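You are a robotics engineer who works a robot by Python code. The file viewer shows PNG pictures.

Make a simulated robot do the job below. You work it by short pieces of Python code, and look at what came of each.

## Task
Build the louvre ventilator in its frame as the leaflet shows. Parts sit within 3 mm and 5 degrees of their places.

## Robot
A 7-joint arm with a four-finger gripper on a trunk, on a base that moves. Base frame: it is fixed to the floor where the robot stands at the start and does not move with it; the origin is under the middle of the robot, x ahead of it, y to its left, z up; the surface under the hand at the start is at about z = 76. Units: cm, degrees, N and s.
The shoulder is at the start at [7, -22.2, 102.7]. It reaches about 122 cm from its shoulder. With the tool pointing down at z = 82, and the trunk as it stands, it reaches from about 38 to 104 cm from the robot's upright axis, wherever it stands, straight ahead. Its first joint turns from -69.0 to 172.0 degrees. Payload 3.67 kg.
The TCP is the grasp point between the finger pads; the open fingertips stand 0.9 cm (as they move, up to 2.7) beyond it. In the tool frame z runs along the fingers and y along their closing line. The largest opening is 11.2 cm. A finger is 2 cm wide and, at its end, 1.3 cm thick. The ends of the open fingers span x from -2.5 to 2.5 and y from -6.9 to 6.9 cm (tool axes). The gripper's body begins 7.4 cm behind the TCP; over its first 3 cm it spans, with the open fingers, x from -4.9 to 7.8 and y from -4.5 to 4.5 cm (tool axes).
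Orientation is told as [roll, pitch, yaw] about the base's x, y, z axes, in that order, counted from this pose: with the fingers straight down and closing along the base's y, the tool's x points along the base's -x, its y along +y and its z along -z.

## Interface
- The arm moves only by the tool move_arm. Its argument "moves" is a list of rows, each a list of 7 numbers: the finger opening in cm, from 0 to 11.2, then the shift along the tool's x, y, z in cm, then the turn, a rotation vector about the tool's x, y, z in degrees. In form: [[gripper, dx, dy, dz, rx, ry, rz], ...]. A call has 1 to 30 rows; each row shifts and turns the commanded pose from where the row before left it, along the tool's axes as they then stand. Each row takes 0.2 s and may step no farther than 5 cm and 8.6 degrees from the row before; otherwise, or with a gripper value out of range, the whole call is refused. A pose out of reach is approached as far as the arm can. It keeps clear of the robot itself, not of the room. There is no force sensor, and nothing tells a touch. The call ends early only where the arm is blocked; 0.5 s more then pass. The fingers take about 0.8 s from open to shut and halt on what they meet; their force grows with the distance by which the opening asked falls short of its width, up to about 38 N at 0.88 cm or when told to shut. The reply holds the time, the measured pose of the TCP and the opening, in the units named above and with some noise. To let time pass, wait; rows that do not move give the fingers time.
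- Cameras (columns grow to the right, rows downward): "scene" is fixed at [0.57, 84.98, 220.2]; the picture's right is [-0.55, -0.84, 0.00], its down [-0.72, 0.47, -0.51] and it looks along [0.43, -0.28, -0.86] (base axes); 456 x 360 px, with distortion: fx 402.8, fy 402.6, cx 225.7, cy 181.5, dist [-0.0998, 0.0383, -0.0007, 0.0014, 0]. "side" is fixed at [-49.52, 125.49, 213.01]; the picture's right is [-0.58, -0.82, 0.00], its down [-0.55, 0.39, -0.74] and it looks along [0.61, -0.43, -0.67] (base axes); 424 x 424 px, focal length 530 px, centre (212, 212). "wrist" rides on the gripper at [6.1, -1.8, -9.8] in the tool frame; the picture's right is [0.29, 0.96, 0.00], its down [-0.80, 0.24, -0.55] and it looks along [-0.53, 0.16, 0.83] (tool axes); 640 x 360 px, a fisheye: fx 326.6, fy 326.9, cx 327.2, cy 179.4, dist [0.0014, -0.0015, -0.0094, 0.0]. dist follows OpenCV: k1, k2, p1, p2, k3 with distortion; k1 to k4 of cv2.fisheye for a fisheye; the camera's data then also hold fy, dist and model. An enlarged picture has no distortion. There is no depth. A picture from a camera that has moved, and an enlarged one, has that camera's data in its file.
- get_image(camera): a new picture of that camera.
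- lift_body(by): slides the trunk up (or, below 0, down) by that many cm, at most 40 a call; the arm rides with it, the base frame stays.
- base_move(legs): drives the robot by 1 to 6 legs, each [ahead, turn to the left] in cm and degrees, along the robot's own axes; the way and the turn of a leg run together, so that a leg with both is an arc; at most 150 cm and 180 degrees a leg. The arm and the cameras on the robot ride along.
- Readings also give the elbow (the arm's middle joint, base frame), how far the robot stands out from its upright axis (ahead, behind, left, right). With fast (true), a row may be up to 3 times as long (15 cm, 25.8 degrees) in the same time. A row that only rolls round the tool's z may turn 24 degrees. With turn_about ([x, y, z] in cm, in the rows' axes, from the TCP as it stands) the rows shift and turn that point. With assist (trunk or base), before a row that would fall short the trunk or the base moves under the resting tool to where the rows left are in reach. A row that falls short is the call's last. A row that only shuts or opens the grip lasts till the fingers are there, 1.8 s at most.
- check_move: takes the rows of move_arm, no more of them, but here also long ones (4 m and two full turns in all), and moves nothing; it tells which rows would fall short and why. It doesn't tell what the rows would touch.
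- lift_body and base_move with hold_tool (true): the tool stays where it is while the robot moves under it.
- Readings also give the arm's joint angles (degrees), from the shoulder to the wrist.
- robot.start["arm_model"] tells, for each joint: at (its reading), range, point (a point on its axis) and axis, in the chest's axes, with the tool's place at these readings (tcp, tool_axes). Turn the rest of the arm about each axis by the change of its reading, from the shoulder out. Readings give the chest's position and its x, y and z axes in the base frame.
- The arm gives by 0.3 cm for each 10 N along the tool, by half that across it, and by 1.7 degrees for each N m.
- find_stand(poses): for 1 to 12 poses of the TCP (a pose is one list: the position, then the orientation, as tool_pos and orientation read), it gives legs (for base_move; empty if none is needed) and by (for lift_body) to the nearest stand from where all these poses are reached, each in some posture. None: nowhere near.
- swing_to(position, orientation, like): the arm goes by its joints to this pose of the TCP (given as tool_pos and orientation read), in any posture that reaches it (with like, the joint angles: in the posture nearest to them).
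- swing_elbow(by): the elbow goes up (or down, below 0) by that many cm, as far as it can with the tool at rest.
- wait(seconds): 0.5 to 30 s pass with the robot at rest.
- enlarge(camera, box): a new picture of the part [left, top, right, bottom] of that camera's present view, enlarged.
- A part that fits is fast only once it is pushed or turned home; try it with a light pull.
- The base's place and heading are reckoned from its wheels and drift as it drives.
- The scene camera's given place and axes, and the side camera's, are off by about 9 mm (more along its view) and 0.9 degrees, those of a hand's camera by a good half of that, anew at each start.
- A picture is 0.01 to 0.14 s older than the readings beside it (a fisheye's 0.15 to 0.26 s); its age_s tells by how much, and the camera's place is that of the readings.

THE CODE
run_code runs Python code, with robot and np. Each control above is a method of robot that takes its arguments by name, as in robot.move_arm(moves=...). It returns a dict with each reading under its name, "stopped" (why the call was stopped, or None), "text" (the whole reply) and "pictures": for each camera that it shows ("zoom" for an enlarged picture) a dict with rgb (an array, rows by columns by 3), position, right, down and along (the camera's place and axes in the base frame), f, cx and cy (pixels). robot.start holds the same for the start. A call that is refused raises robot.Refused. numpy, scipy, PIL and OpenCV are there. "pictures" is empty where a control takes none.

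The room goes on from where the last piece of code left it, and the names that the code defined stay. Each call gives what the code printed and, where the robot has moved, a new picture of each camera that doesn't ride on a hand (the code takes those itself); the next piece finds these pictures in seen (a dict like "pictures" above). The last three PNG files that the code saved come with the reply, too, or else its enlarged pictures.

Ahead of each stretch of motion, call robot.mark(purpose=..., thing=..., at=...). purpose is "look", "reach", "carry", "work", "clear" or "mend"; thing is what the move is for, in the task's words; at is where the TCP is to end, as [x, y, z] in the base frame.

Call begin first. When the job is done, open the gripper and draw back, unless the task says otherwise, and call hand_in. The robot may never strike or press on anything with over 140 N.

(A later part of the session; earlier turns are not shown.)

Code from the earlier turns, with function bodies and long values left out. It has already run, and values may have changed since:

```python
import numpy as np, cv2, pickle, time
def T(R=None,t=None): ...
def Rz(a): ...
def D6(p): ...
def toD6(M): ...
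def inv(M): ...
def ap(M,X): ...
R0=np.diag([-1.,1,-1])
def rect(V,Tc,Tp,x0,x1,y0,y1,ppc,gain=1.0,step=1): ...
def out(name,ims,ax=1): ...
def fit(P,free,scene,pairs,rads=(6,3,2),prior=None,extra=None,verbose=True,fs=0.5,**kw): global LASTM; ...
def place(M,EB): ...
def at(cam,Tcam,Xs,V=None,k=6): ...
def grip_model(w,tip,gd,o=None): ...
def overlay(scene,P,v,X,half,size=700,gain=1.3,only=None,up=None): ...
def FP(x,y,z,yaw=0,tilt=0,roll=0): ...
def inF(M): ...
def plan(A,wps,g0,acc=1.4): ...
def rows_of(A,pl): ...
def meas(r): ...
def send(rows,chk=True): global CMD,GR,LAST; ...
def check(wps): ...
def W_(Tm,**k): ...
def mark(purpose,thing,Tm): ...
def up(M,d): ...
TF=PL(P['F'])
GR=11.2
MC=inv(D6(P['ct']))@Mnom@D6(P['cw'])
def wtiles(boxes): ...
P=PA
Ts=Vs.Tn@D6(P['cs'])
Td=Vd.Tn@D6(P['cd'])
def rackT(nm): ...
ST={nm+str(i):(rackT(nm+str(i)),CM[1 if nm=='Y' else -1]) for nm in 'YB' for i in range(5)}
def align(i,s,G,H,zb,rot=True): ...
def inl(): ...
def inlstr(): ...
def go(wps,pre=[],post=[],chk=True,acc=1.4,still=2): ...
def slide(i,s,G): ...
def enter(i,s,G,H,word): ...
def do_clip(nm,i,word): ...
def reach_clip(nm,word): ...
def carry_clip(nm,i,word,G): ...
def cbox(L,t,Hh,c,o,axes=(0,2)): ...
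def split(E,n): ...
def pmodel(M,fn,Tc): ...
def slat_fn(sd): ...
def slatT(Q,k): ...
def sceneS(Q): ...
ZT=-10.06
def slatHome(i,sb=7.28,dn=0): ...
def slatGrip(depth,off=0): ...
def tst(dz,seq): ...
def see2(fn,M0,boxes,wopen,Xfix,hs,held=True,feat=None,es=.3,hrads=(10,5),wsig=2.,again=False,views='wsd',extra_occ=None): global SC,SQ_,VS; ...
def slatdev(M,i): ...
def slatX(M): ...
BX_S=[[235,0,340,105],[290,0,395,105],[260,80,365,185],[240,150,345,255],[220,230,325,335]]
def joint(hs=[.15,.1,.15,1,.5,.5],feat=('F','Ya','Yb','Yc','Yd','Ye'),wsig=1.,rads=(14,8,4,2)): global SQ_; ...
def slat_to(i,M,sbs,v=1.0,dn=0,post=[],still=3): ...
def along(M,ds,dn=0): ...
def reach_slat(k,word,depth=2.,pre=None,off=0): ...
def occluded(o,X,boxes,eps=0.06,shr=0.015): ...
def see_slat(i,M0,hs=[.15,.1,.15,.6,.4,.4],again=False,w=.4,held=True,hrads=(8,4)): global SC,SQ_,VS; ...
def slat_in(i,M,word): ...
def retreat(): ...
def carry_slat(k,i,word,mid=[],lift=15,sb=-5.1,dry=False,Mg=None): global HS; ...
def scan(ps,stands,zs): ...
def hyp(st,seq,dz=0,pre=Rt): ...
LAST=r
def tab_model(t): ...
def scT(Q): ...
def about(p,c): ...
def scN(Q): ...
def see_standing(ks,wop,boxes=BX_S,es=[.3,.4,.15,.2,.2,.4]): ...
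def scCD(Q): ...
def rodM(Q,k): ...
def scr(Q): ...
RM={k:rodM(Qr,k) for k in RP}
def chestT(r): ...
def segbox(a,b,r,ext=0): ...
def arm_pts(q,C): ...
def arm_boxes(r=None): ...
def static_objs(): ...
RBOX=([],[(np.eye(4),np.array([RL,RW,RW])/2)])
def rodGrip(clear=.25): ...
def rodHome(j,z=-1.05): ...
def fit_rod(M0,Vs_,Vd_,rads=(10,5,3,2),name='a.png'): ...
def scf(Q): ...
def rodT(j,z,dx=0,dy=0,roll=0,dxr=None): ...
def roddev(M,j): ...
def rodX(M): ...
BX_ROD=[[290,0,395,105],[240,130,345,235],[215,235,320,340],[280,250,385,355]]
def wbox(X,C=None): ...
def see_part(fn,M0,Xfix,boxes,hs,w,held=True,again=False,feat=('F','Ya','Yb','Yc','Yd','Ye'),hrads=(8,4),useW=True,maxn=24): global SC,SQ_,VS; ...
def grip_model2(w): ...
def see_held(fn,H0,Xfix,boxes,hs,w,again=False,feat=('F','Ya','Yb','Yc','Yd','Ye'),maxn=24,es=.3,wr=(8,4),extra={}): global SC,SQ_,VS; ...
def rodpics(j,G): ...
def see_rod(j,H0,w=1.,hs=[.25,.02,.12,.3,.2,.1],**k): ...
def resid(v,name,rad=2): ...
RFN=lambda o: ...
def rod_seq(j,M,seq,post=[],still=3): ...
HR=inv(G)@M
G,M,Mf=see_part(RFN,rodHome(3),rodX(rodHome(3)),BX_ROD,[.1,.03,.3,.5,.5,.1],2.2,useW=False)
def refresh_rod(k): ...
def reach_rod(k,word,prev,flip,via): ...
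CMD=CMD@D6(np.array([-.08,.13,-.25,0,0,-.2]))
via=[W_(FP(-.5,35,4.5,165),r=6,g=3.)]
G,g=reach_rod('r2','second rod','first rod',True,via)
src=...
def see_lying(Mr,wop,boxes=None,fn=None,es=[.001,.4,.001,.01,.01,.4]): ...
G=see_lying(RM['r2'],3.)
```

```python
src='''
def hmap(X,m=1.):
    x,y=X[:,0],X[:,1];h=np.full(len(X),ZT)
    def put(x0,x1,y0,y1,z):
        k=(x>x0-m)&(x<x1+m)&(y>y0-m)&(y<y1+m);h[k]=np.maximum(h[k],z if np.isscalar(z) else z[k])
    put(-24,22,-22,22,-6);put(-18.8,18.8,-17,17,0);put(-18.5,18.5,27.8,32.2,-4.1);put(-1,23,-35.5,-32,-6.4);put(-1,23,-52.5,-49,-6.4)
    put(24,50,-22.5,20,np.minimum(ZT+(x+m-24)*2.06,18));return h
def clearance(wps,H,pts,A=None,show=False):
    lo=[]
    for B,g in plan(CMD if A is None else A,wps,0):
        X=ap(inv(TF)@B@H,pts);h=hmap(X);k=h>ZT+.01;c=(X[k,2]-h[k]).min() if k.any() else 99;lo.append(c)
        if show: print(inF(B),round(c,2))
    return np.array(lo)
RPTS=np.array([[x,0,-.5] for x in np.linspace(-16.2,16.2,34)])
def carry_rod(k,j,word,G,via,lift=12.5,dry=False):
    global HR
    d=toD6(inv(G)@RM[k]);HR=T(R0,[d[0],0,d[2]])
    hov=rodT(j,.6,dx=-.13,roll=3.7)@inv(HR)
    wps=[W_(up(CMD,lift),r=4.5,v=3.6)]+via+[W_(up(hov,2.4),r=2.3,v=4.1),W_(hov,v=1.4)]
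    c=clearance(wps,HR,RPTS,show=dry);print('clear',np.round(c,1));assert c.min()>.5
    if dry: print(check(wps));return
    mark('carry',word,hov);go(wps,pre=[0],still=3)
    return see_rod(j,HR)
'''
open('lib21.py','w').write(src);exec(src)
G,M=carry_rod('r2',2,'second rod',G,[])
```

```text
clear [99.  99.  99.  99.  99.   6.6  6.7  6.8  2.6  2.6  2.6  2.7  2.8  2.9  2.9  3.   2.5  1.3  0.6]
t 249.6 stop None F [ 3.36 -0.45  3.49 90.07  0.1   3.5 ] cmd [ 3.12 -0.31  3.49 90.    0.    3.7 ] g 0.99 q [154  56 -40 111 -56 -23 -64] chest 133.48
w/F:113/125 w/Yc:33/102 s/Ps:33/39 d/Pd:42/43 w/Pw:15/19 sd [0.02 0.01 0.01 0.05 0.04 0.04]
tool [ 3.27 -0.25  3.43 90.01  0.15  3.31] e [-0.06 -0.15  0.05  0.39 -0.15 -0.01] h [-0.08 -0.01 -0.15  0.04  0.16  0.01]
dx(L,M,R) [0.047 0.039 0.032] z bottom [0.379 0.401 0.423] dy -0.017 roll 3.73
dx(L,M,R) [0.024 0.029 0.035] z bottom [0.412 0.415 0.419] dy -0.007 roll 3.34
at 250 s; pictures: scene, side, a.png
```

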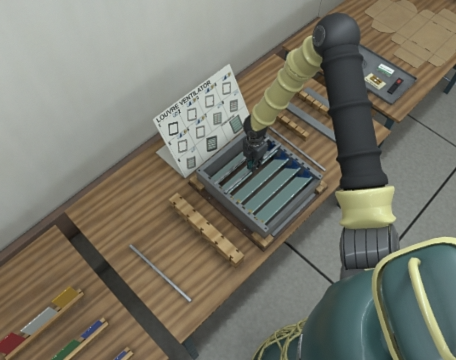

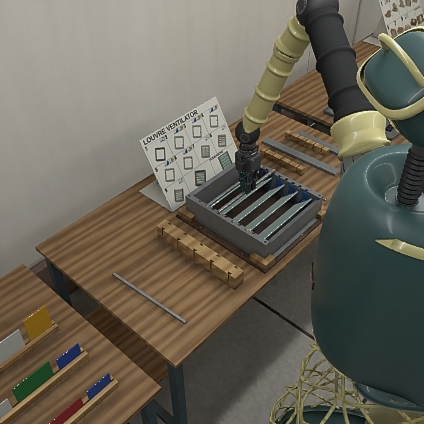

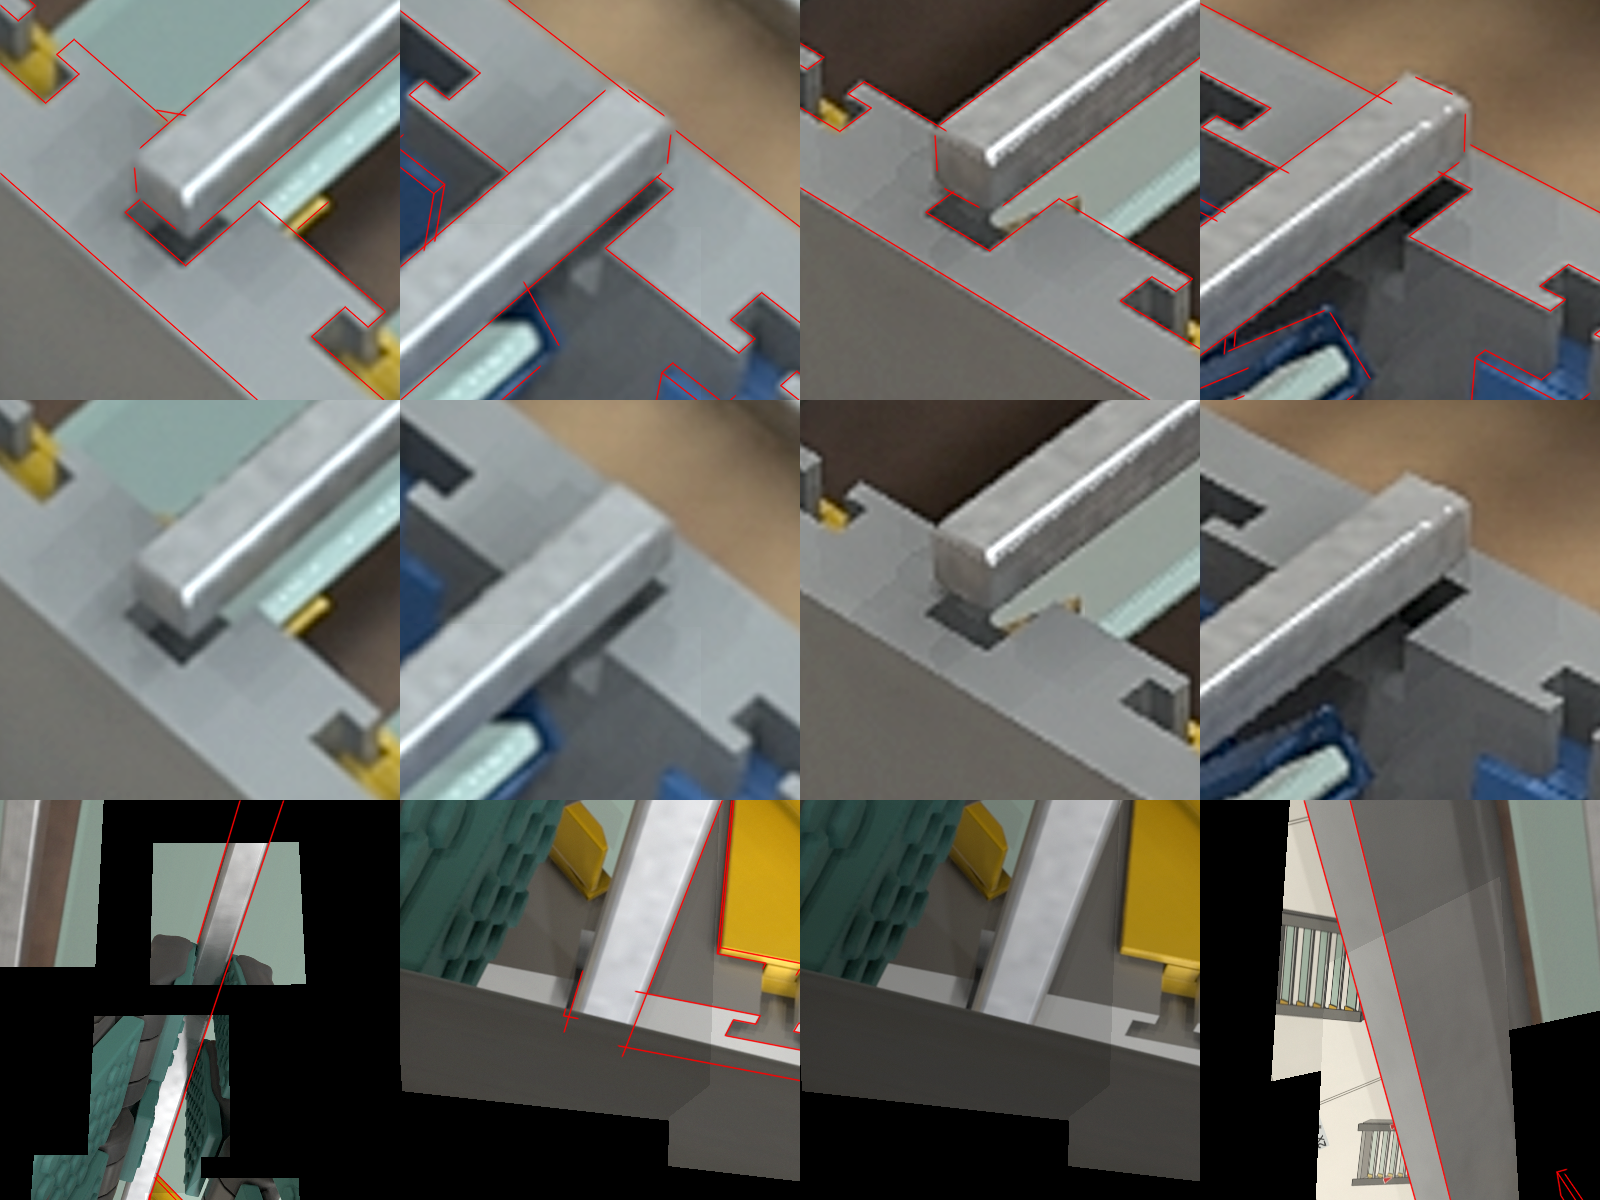

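```python
src='''
def rod_in(j,G,M,word):
    global HR
    HR=inv(G)@M;z0=roddev(M,j)[1][1];mark('work',word,rodHome(j)@inv(HR))
    seq=[(z,-.09,0,3.5) for z in(.55,.15) if z<z0-.15]+[(-.1,-.08,0,3.5),(-.25,-.01,0,3.4),(-.38,.06,0,3.2)]
    rod_seq(j,M,seq)
    G,M=see_rod(j,HR,hs=[.05,.02,.05,.3,.3,.1]);globals().update(G=G,M=M);dx,z,dy,ro=roddev(M,j)
    assert z.max()<-.15,'an end is still on top'
    return rod_home(j,M)
def rod_home(j,M):
    dx,z,dy,ro=roddev(M,j);y=.3*dy
    rod_seq(j,M,[(z[1]-.25,-.01,.65*dy,2.3),(-.88,-.02,y,.8),(-1.1,-.02,y,0)],post=[2.2],still=2)
    G,M,Mf=see_part(RFN,rodHome(j),rodX(rodHome(j)),BX_ROD,[.1,.03,.3,.5,.5,.1],2.2,useW=False);roddev(M,j);rodpics(j,G)
    ST['rod%d'%j]=(M,RBOX);return G,M
'''
open('lib22.py','w').write(src);exec(src)
G,M=rod_in(2,G,M,'second rod')
```

```text
dx(L,M,R) [0.024 0.029 0.035] z bottom [0.412 0.415 0.419] dy -0.007 roll 3.34
t 251.0 stop None F [ 3.3  -0.37  2.81 89.97  0.2   3.2 ] cmd [ 3.15 -0.31  2.73 89.98  0.01  3.56] g 0.99 q [154  57 -40 110 -56 -23 -64] chest 133.4
w/F:83/129 w/Yc:52/107 s/Ps:29/36 d/Pd:40/40 w/Pw:16/18 sd [0.02 0.01 0.01 0.05 0.05 0.05]
tool [ 3.23 -0.2   2.7  89.84  0.14  3.38] e [-0.11 -0.08  0.02  0.18 -0.12  0.14] h [ 0.01  0.   -0.02  0.02 -0.06 -0.  ]
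dx(L,M,R) [ 0.058 -0.003 -0.065] z bottom [-0.375 -0.352 -0.329] dy 0.062 roll 3.61
dx(L,M,R) [ 0.029 -0.013 -0.054] z bottom [-0.33  -0.338 -0.345] dy 0.057 roll 3.43
dx(L,M,R) [ 0.029 -0.013 -0.054] z bottom [-0.33  -0.338 -0.345] dy 0.057 roll 3.43
dx(L,M,R) [ 0.029 -0.013 -0.054] z bottom [-0.33  -0.338 -0.345] dy 0.057 roll 3.43
t 252.7 stop None F [ 3.24 -0.43  1.92 89.96 -0.   -0.1 ] cmd [ 2.99 -0.35  1.96 90.13 -0.02  0.13] g 2.14 q [150  56 -40 112 -58 -16 -60] chest 133.4
fixed s/Ps:28/33 d/Pd:37/37 h [-0.04  0.14  0.22  0.28 -0.15  0.13]
tool [ 2.99 -0.35  1.96 90.13 -0.02  0.13] e [0. 0. 0. 0. 0. 0.] h [-0.04  0.14  0.22  0.28 -0.15  0.13]
dx(L,M,R) [-0.177 -0.142 -0.107] z bottom [-0.787 -0.827 -0.867] dy -0.037 roll 0.28
at 253 s; pictures: scene, side, a.png
```

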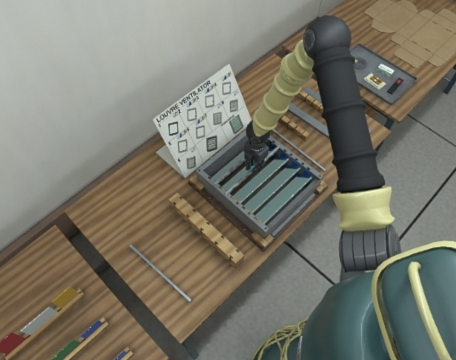

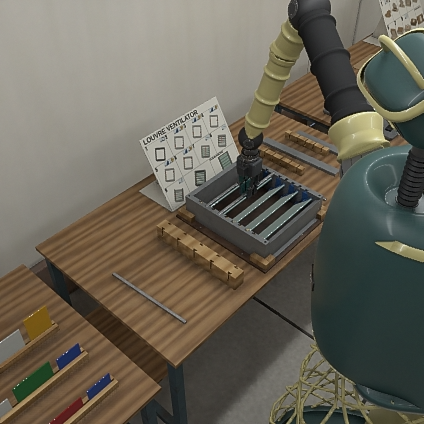

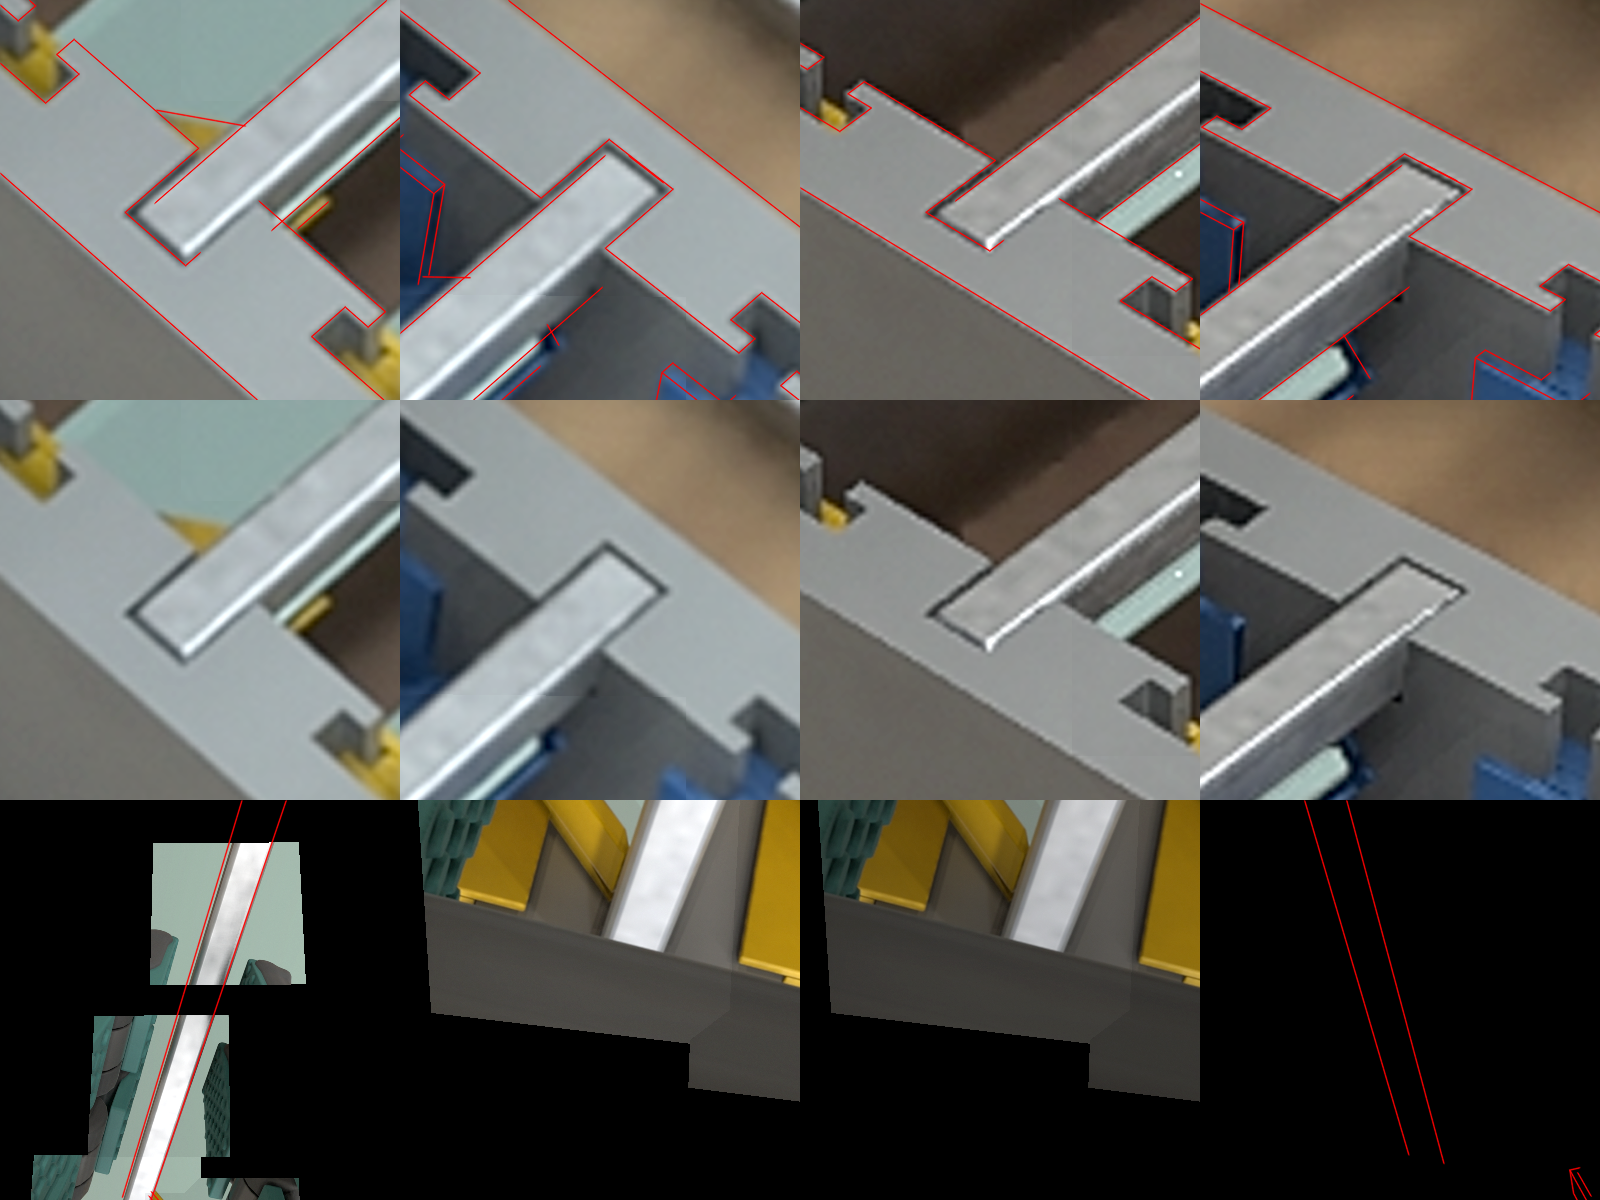

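```python
ST['rod2']=(rodHome(2),RBOX)
refresh_rod('r3')
CMD=CMD@D6(np.array([-.05,-.12,.05,0,0,0]))
G,g=reach_rod('r3','third rod','second rod',True,[W_(FP(.8,44,4.5,172),r=7,g=3.)])
```

```text
s/Rs@s:22/43 d/Rd@d:37/44 [ 0.4  53.56 -9.56  0.    0.    3.88]
t 257.4 stop None F [   0.73   53.24   -7.12 -176.14    0.31   -0.08] cmd [   0.4    53.56   -7.06 -176.12    0.     -0.  ] g 2.94 q [108  22  15 103 -76 -22 -89] chest 133.24
52 w/R:28/52 e [ 0.3   0.02  0.06  0.   -0.   -0.01] sd [0.   0.   0.   0.01 0.01 0.03]
[   0.71   53.56   -7.12 -176.11    0.      0.  ]
[ 0.3   0.02  0.06  0.   -0.   -0.01]
at 257 s; pictures: scene, side, a.png
```

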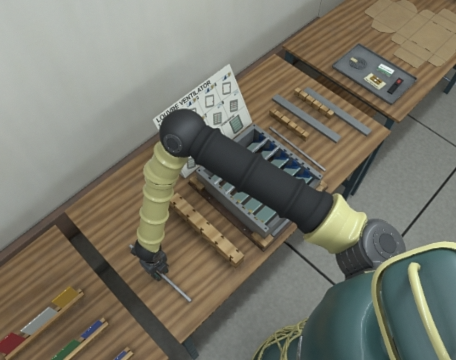

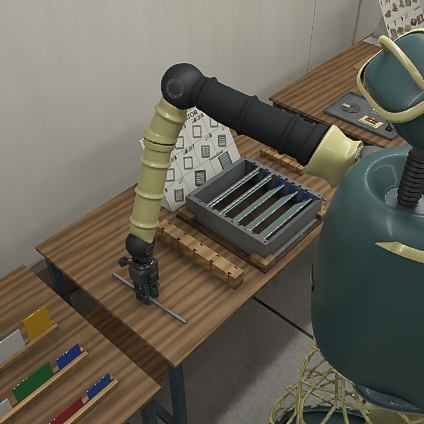

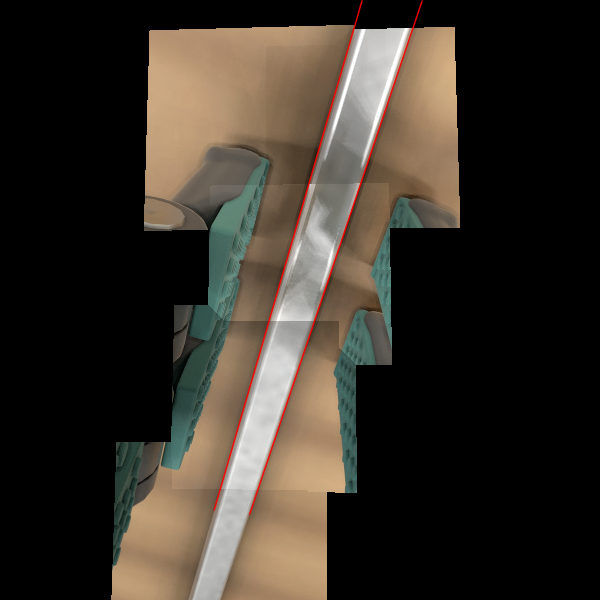

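```python
G,M=carry_rod('r3',1,'third rod',G@T(None,[-.08,0,-.1]),[])
```

```text
clear [99.  99.  99.  99.  99.  99.  99.  99.   6.5  6.7  2.5  2.5  2.6  2.7  2.8  2.8  2.9  3.   2.5  1.4  0.6]
t 263.3 stop None F [-2.76 -0.53  3.51 89.98  0.3   3.4 ] cmd [-3.07 -0.22  3.66 90.    0.    3.7 ] g 0.99 q [154  54 -45 118 -59 -15 -61] chest 133.42
w/F:85/90 w/Yb:21/100 w/Ye:2/2 s/Ps:34/38 d/Pd:41/42 w/Pw:16/19 sd [0.03 0.01 0.02 0.05 0.06 0.04]
tool [-2.91 -0.35  3.64 89.99  0.24  3.53] e [ 0.13 -0.16  0.01  0.17 -0.24  0.01] h [-0.18  0.   -0.11  0.03 -0.07  0.01]
dx(L,M,R) [0.047 0.031 0.015] z bottom [0.564 0.495 0.425] dy -0.298 roll 3.73
dx(L,M,R) [0.035 0.029 0.024] z bottom [0.584 0.498 0.412] dy -0.300 roll 3.56
at 263 s; pictures: scene, side, a.png
```

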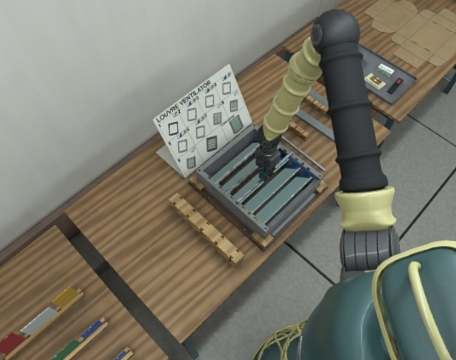

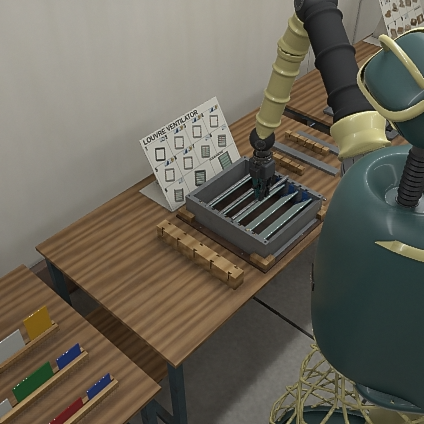

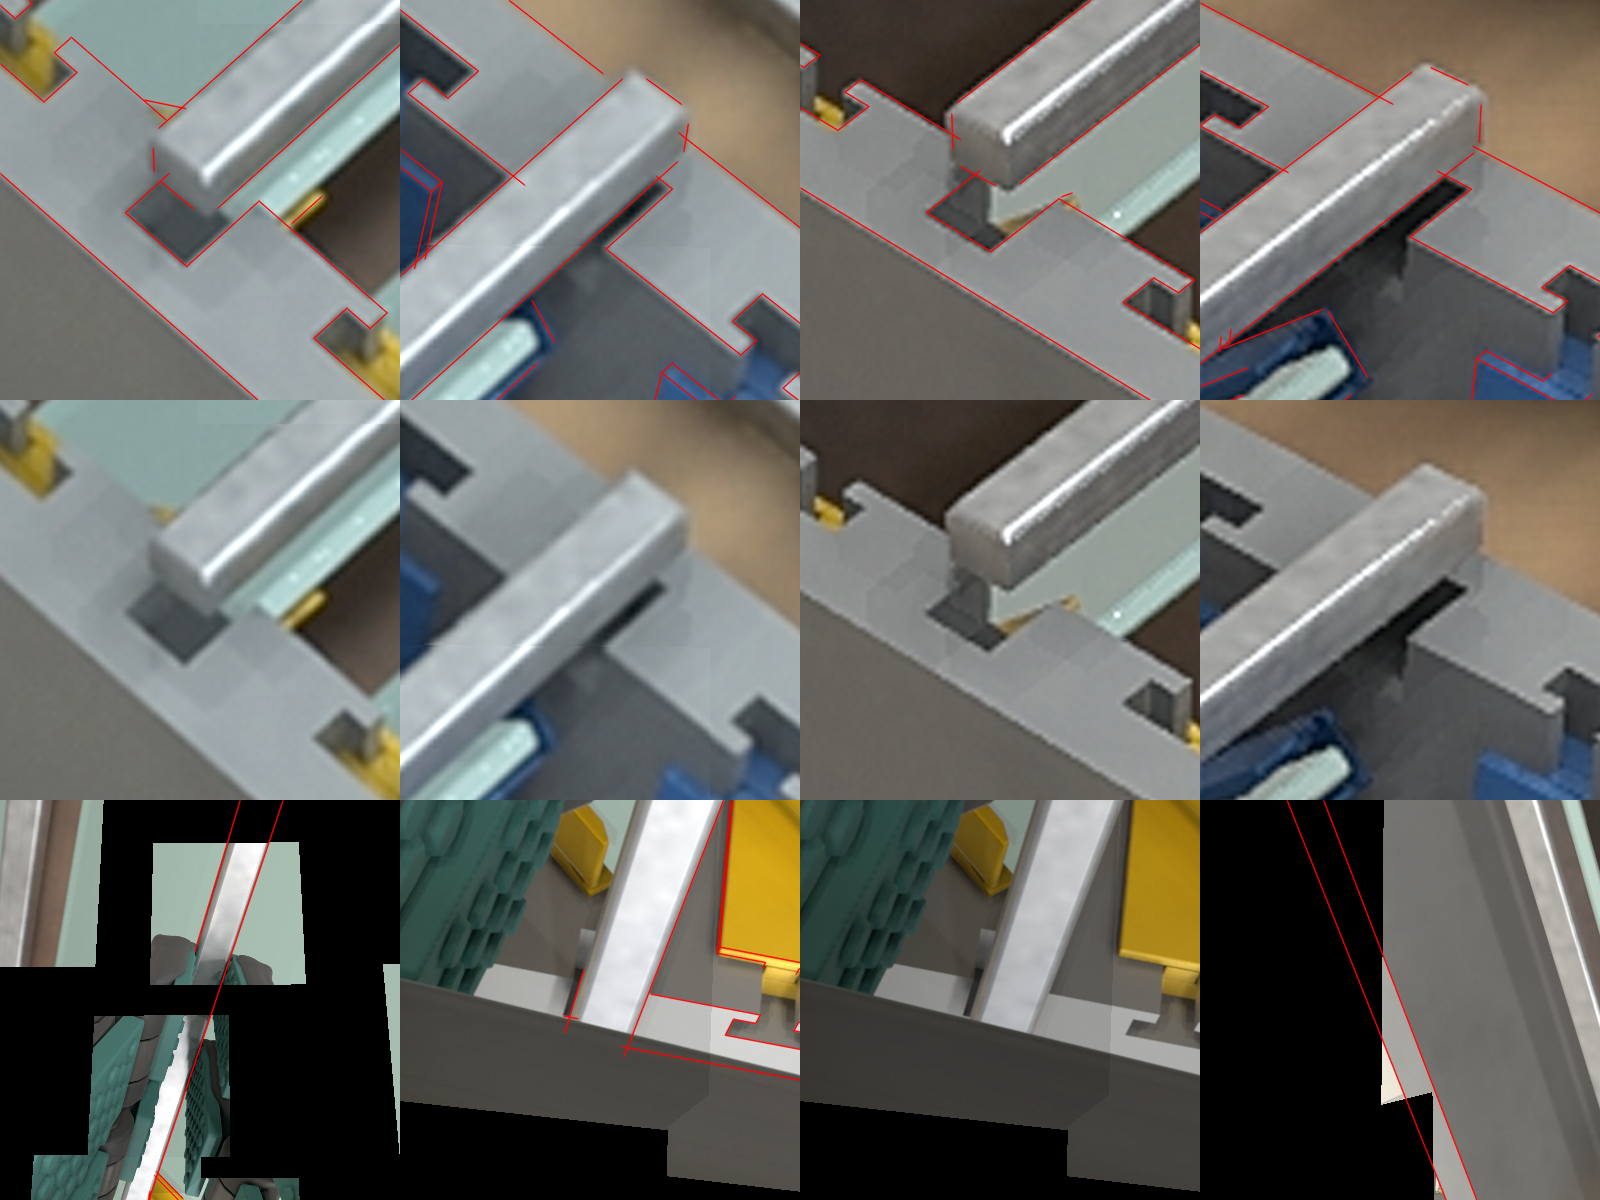

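```python
G,M=rod_in(1,G,M,'third rod')
```

```text
dx(L,M,R) [0.035 0.029 0.024] z bottom [0.584 0.498 0.412] dy -0.300 roll 3.56
t 265.3 stop None F [-2.93 -0.03  2.88 90.2   0.69  3.  ] cmd [-3.05  0.09  2.81 90.   -0.32  3.34] g 0.99 q [153  54 -44 118 -60 -14 -60] chest 133.49
w/F:68/81 w/Yb:29/104 w/Ye:7/7 s/Ps:32/38 d/Pd:43/43 w/Pw:16/18 sd [0.03 0.01 0.02 0.04 0.08 0.04]
tool [-3.01  0.03  2.84 90.21  0.86  3.51] e [ 0.06 -0.04 -0.03 -0.17 -1.18 -0.21] h [ 0.05 -0.    0.03  0.05  0.13  0.06]
dx(L,M,R) [-0.099 -0.063 -0.027] z bottom [-0.104 -0.283 -0.463] dy 0.173 roll 3.40
dx(L,M,R) [-0.128 -0.067 -0.007] z bottom [-0.059 -0.28  -0.501] dy 0.162 roll 3.59
dx(L,M,R) [-0.128 -0.067 -0.007] z bottom [-0.059 -0.28  -0.501] dy 0.162 roll 3.59
Traceback (most recent call last):
  File "code133", line 1, in <module>
    G,M=rod_in(1,G,M,'third rod')
        ~~~~~~^^^^^^^^^^^^^^^^^^^
AssertionError: an end is still on top
at 265 s; pictures: scene, side, a.png
```

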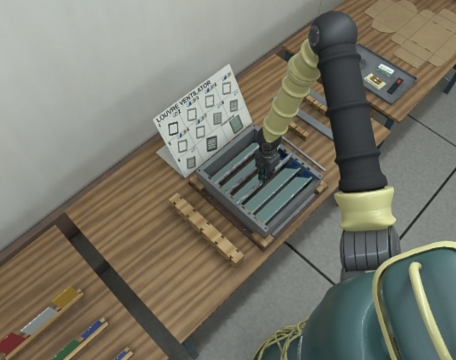

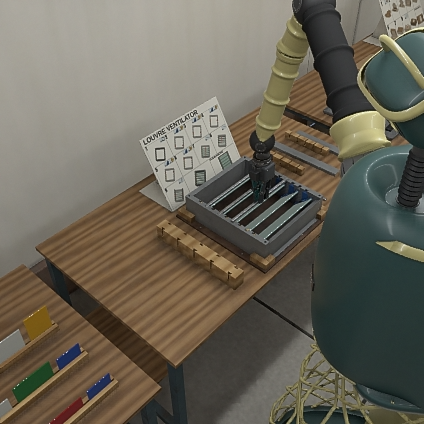

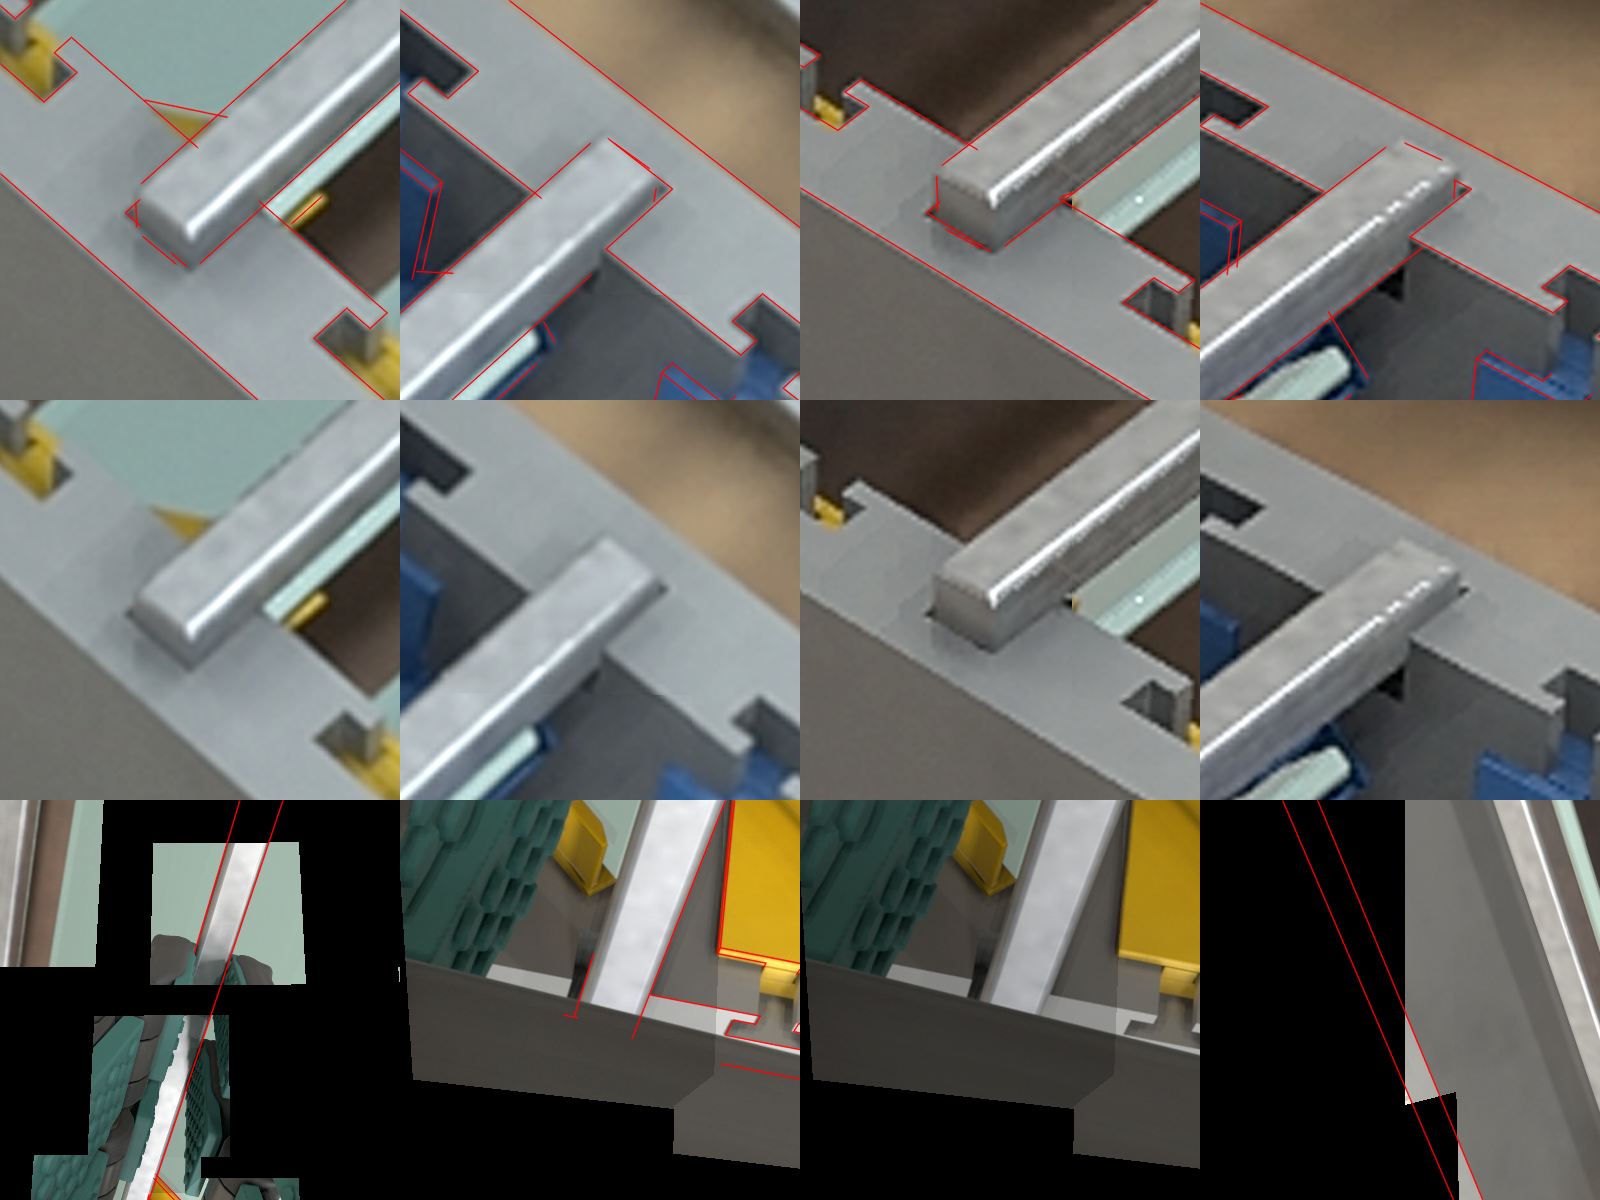

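```python
mark('mend','third rod',rodHome(1)@inv(HR))
def nudge(dy,dxl,dxr=0,dz=0):
    c=ap(inv(TF),M[:3,3]);return TF@T(None,c+[(dxl+dxr)/2,dy,dz])@T(Rz(-np.degrees((dxl-dxr)/31.2)))@T(None,-c)@inv(TF)@CMD
send(rows_of(CMD,[(nudge(-.09,.05,dz=.03),0),(nudge(-.15,.13,dz=.03),0),(nudge(-.15,.2,dz=0),0)])+[[0]*7]*3)
G,M=see_rod(1,HR,hs=[.05,.02,.05,.3,.3,.1])
```

```text
t 266.7 stop None F [-2.98 -0.3   2.77 89.68  0.22  3.3 ] cmd [-2.95 -0.06  2.81 89.63 -0.3   3.34] g 0.99 q [152  54 -44 118 -60 -14 -59] chest 133.55
w/F:59/92 w/Yb:28/103 w/Ye:7/7 s/Ps:30/35 d/Pd:37/39 w/Pw:15/17 sd [0.03 0.02 0.02 0.05 0.07 0.05]
tool [-2.93 -0.1   2.74 89.92  0.26  3.17] e [ 0.05 -0.03  0.07  0.17 -0.56 -0.29] h [ 0.02 -0.    0.02  0.02 -0.19  0.02]
dx(L,M,R) [ 0.119  0.042 -0.035] z bottom [-0.351 -0.404 -0.457] dy 0.030 roll 3.40
dx(L,M,R) [0.051 0.028 0.005] z bottom [-0.244 -0.385 -0.526] dy -0.032 roll 3.22
at 267 s; pictures: scene, side, a.png
```

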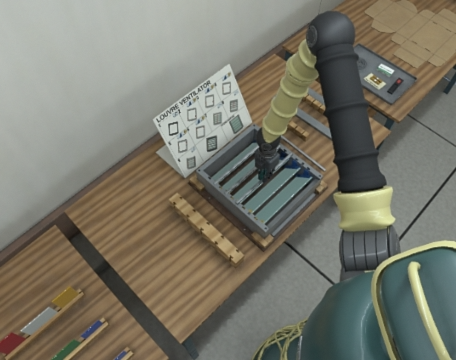

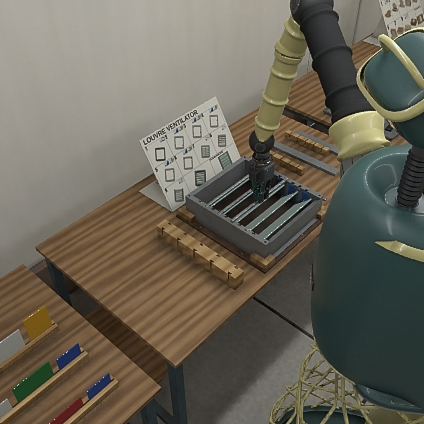

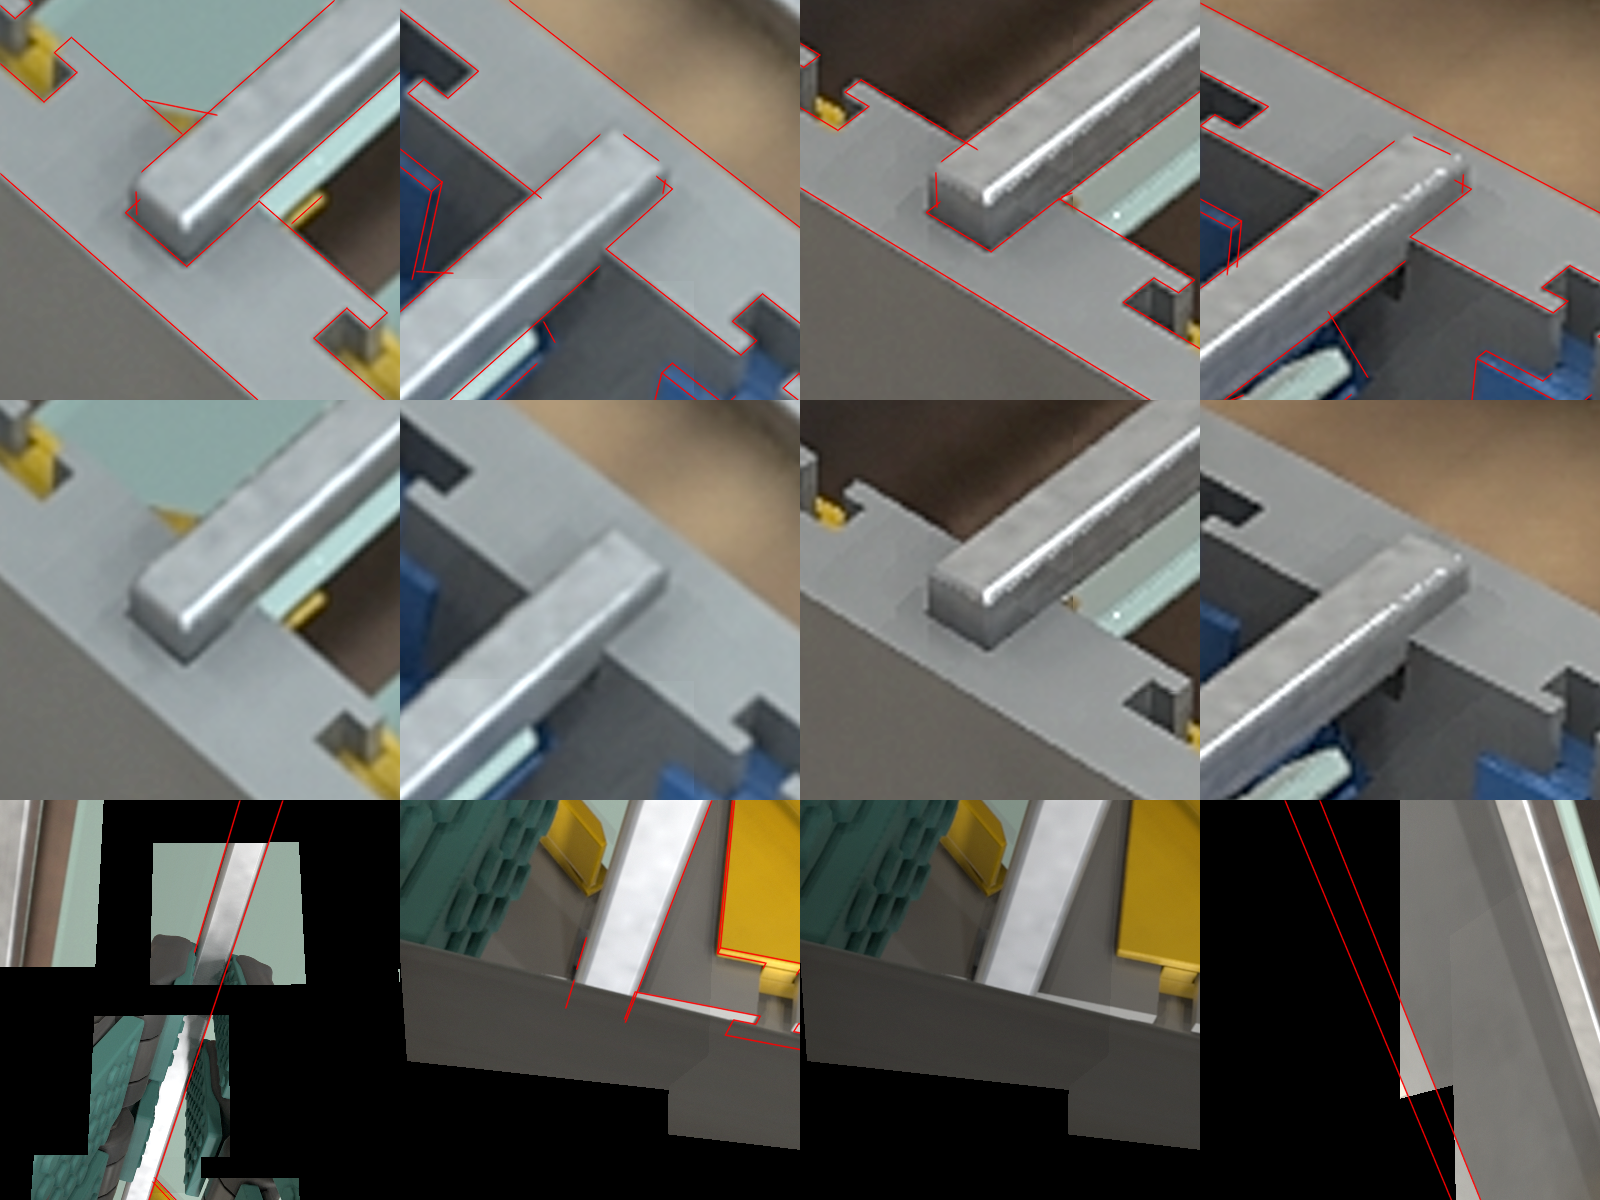

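```python
mark('work','third rod',rodHome(1)@inv(HR))
G,M=rod_home(1,M)
```

```text
dx(L,M,R) [0.051 0.028 0.005] z bottom [-0.244 -0.385 -0.526] dy -0.032 roll 3.22
t 268.4 stop None F [-3.03 -0.21  2.15 89.86 -0.7   0.  ] cmd [-3.15 -0.01  2.1  89.69 -0.82  0.12] g 2.12 q [145  50 -43 119 -62  -5 -54] chest 133.43
fixed s/Ps:28/31 d/Pd:37/37 h [ 0.07  0.13  0.18  0.06 -0.27  0.15]
tool [-3.15 -0.01  2.1  89.69 -0.82  0.12] e [0. 0. 0. 0. 0. 0.] h [ 0.07  0.13  0.18  0.06 -0.27  0.15]
dx(L,M,R) [-0.172 -0.131 -0.091] z bottom [-0.795 -0.869 -0.943] dy 0.066 roll 0.06
at 268 s; pictures: scene, side, a.png
```

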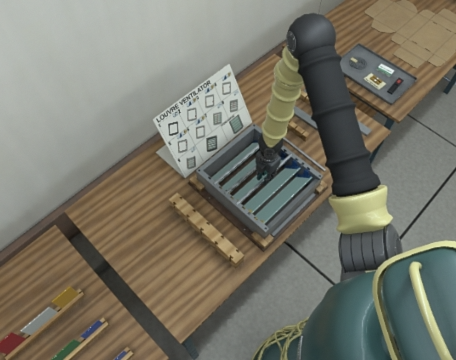

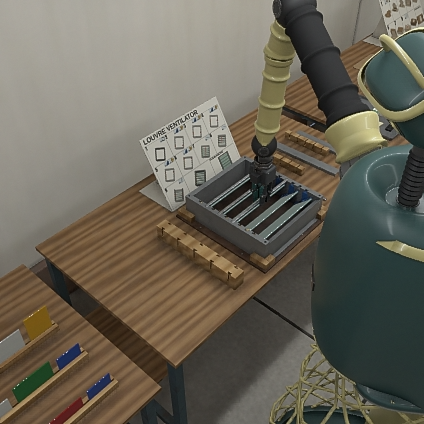

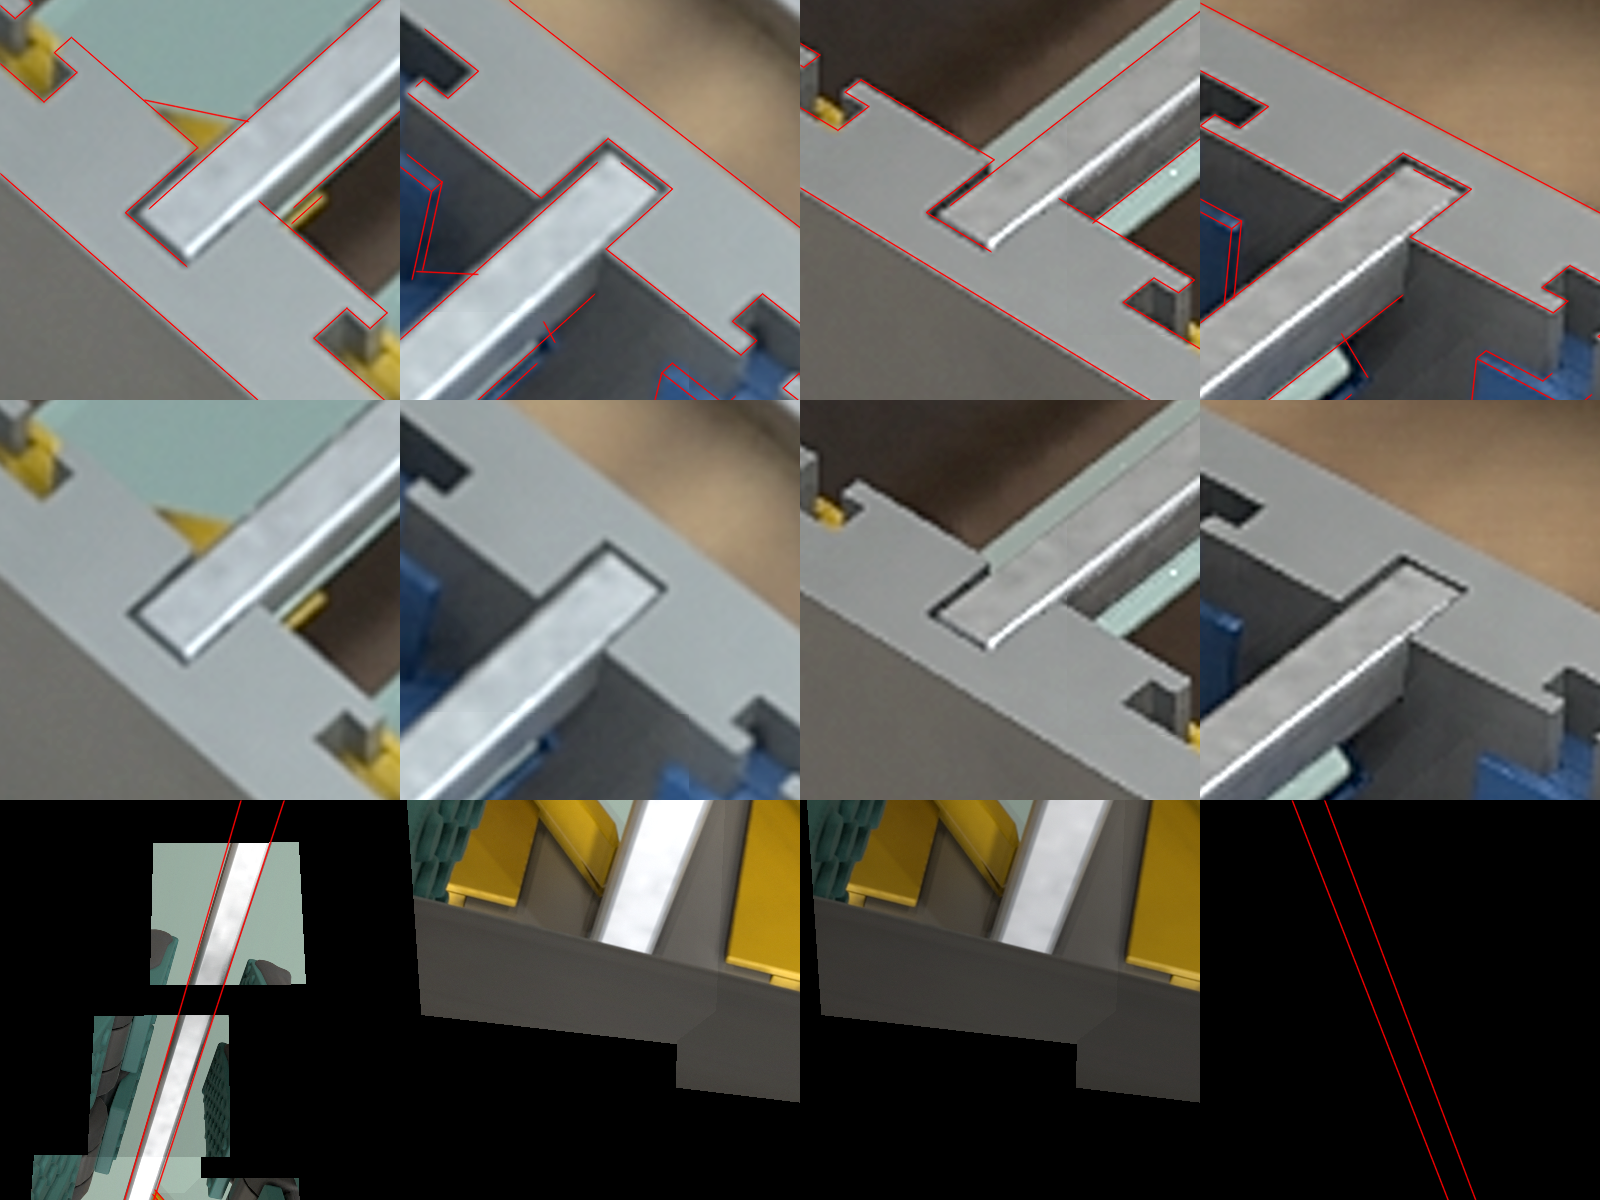

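```python
ST['rod1']=(rodHome(1),RBOX)
refresh_rod('r4')
g=RM['r4']@rodGrip(.3);via=[W_(FP(.2,-23,5.5,12),r=4.5,g=3.)]
wps=[W_(up(CMD,4.6),r=3.2,v=3.2)]+via+[W_(up(g,5.),r=3.5,v=4.2,g=3.),W_(g,v=1.7)]
TP=np.array([[x,y,z] for x in(-2.5,2.5) for y,z in((-2.8,2.7),(2.8,2.7),(-3.6,-1),(3.6,-1),(-4.5,-6),(4.5,-6))])
c=clearance(wps,np.eye(4),TP,show=True)
hov=rodT(0,.6,dx=-.13,roll=3.7)@rodGrip(.3)
print(check(wps+[W_(up(g,12.5)),W_(up(hov,2.4)),W_(hov)]))
```

```text
s/Rs@s:17/19 d/Rd@d:3/3 [  0.48 -25.78  -9.56   0.     0.    -0.94]
[-3.15 -0.01  2.86 89.69 -0.82  0.12] 0.12
[-3.13 -0.14  5.01 89.24 -0.81  0.12] 2.27
[-2.91 -1.68  6.61 84.05 -0.76  0.15] 3.87
[-2.6  -3.8   6.5  76.87 -0.68  0.18] 3.77
[-2.25 -6.22  6.38 68.7  -0.59  0.2 ] 3.65
[-1.89 -8.64  6.25 60.53 -0.5   0.21] 3.52
[ -1.54 -11.06   6.12  52.35  -0.41   0.21] 3.4
[ -1.19 -13.48   6.    44.18  -0.31   0.19] 3.28
[ -0.84 -15.89   5.87  36.01  -0.22   0.16] 3.16
[ -0.48 -18.31   5.74  27.84  -0.14   0.11] 3.03
[ -0.13 -20.71   5.62  19.72  -0.06   0.06] 2.91
[  0.15 -22.79   4.59  12.26  -0.01   0.02] 7.89
[  0.32 -24.2    2.21   6.4   -0.     0.  ] 5.51
[  0.39 -24.86   0.4    3.37   0.     0.  ] 3.7
[  0.44 -25.31  -1.24   1.29   0.     0.  ] 2.06
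[  0.47 -25.61  -2.92  -0.12   0.     0.  ] 0.38
[  0.48 -25.76  -4.62  -0.84   0.     0.  ] -1.32
[  0.48 -25.78  -6.3   -0.94   0.     0.  ] -3.0
[  0.48 -25.78  -7.06  -0.94   0.     0.  ] -3.76
every row is in reach
at 268 s; pictures: scene, side, a.png
```

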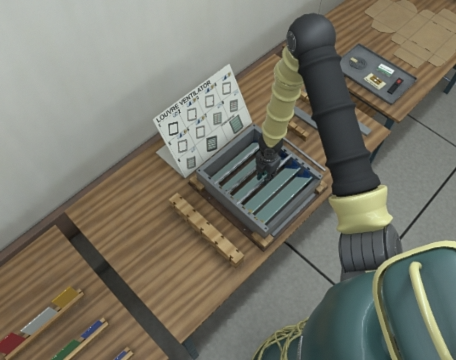

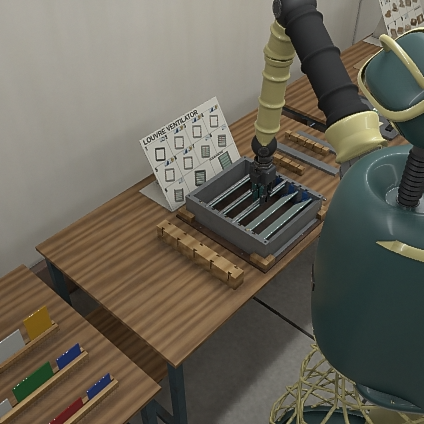

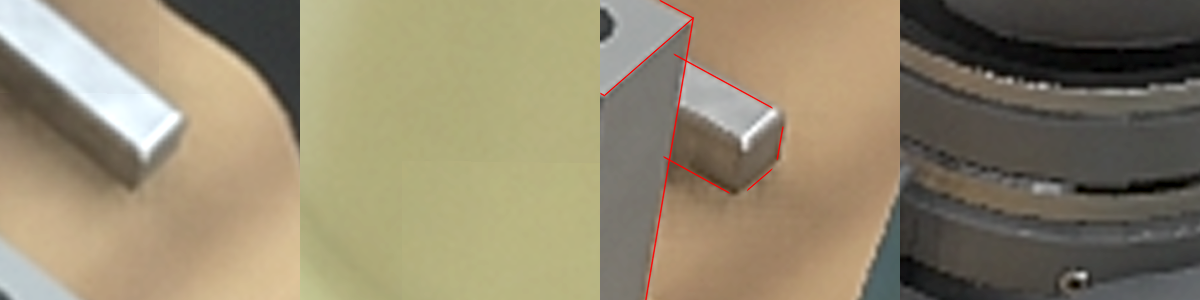

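```python
Xj=[ap(TF,[x,20,-9]) for x in(-18,0,18)]+[ap(TF,[-22,y,-9]) for y in(-18,0)]
Vj=at('scene',Ts,Xj)
out('a.png',[rect(Vj,Ts,TF@T(None,[0,0,-9.06]),-28,24,-30,30,16,step=2,gain=1.3)])
```

```text
at 268 s; pictures: a.png
```

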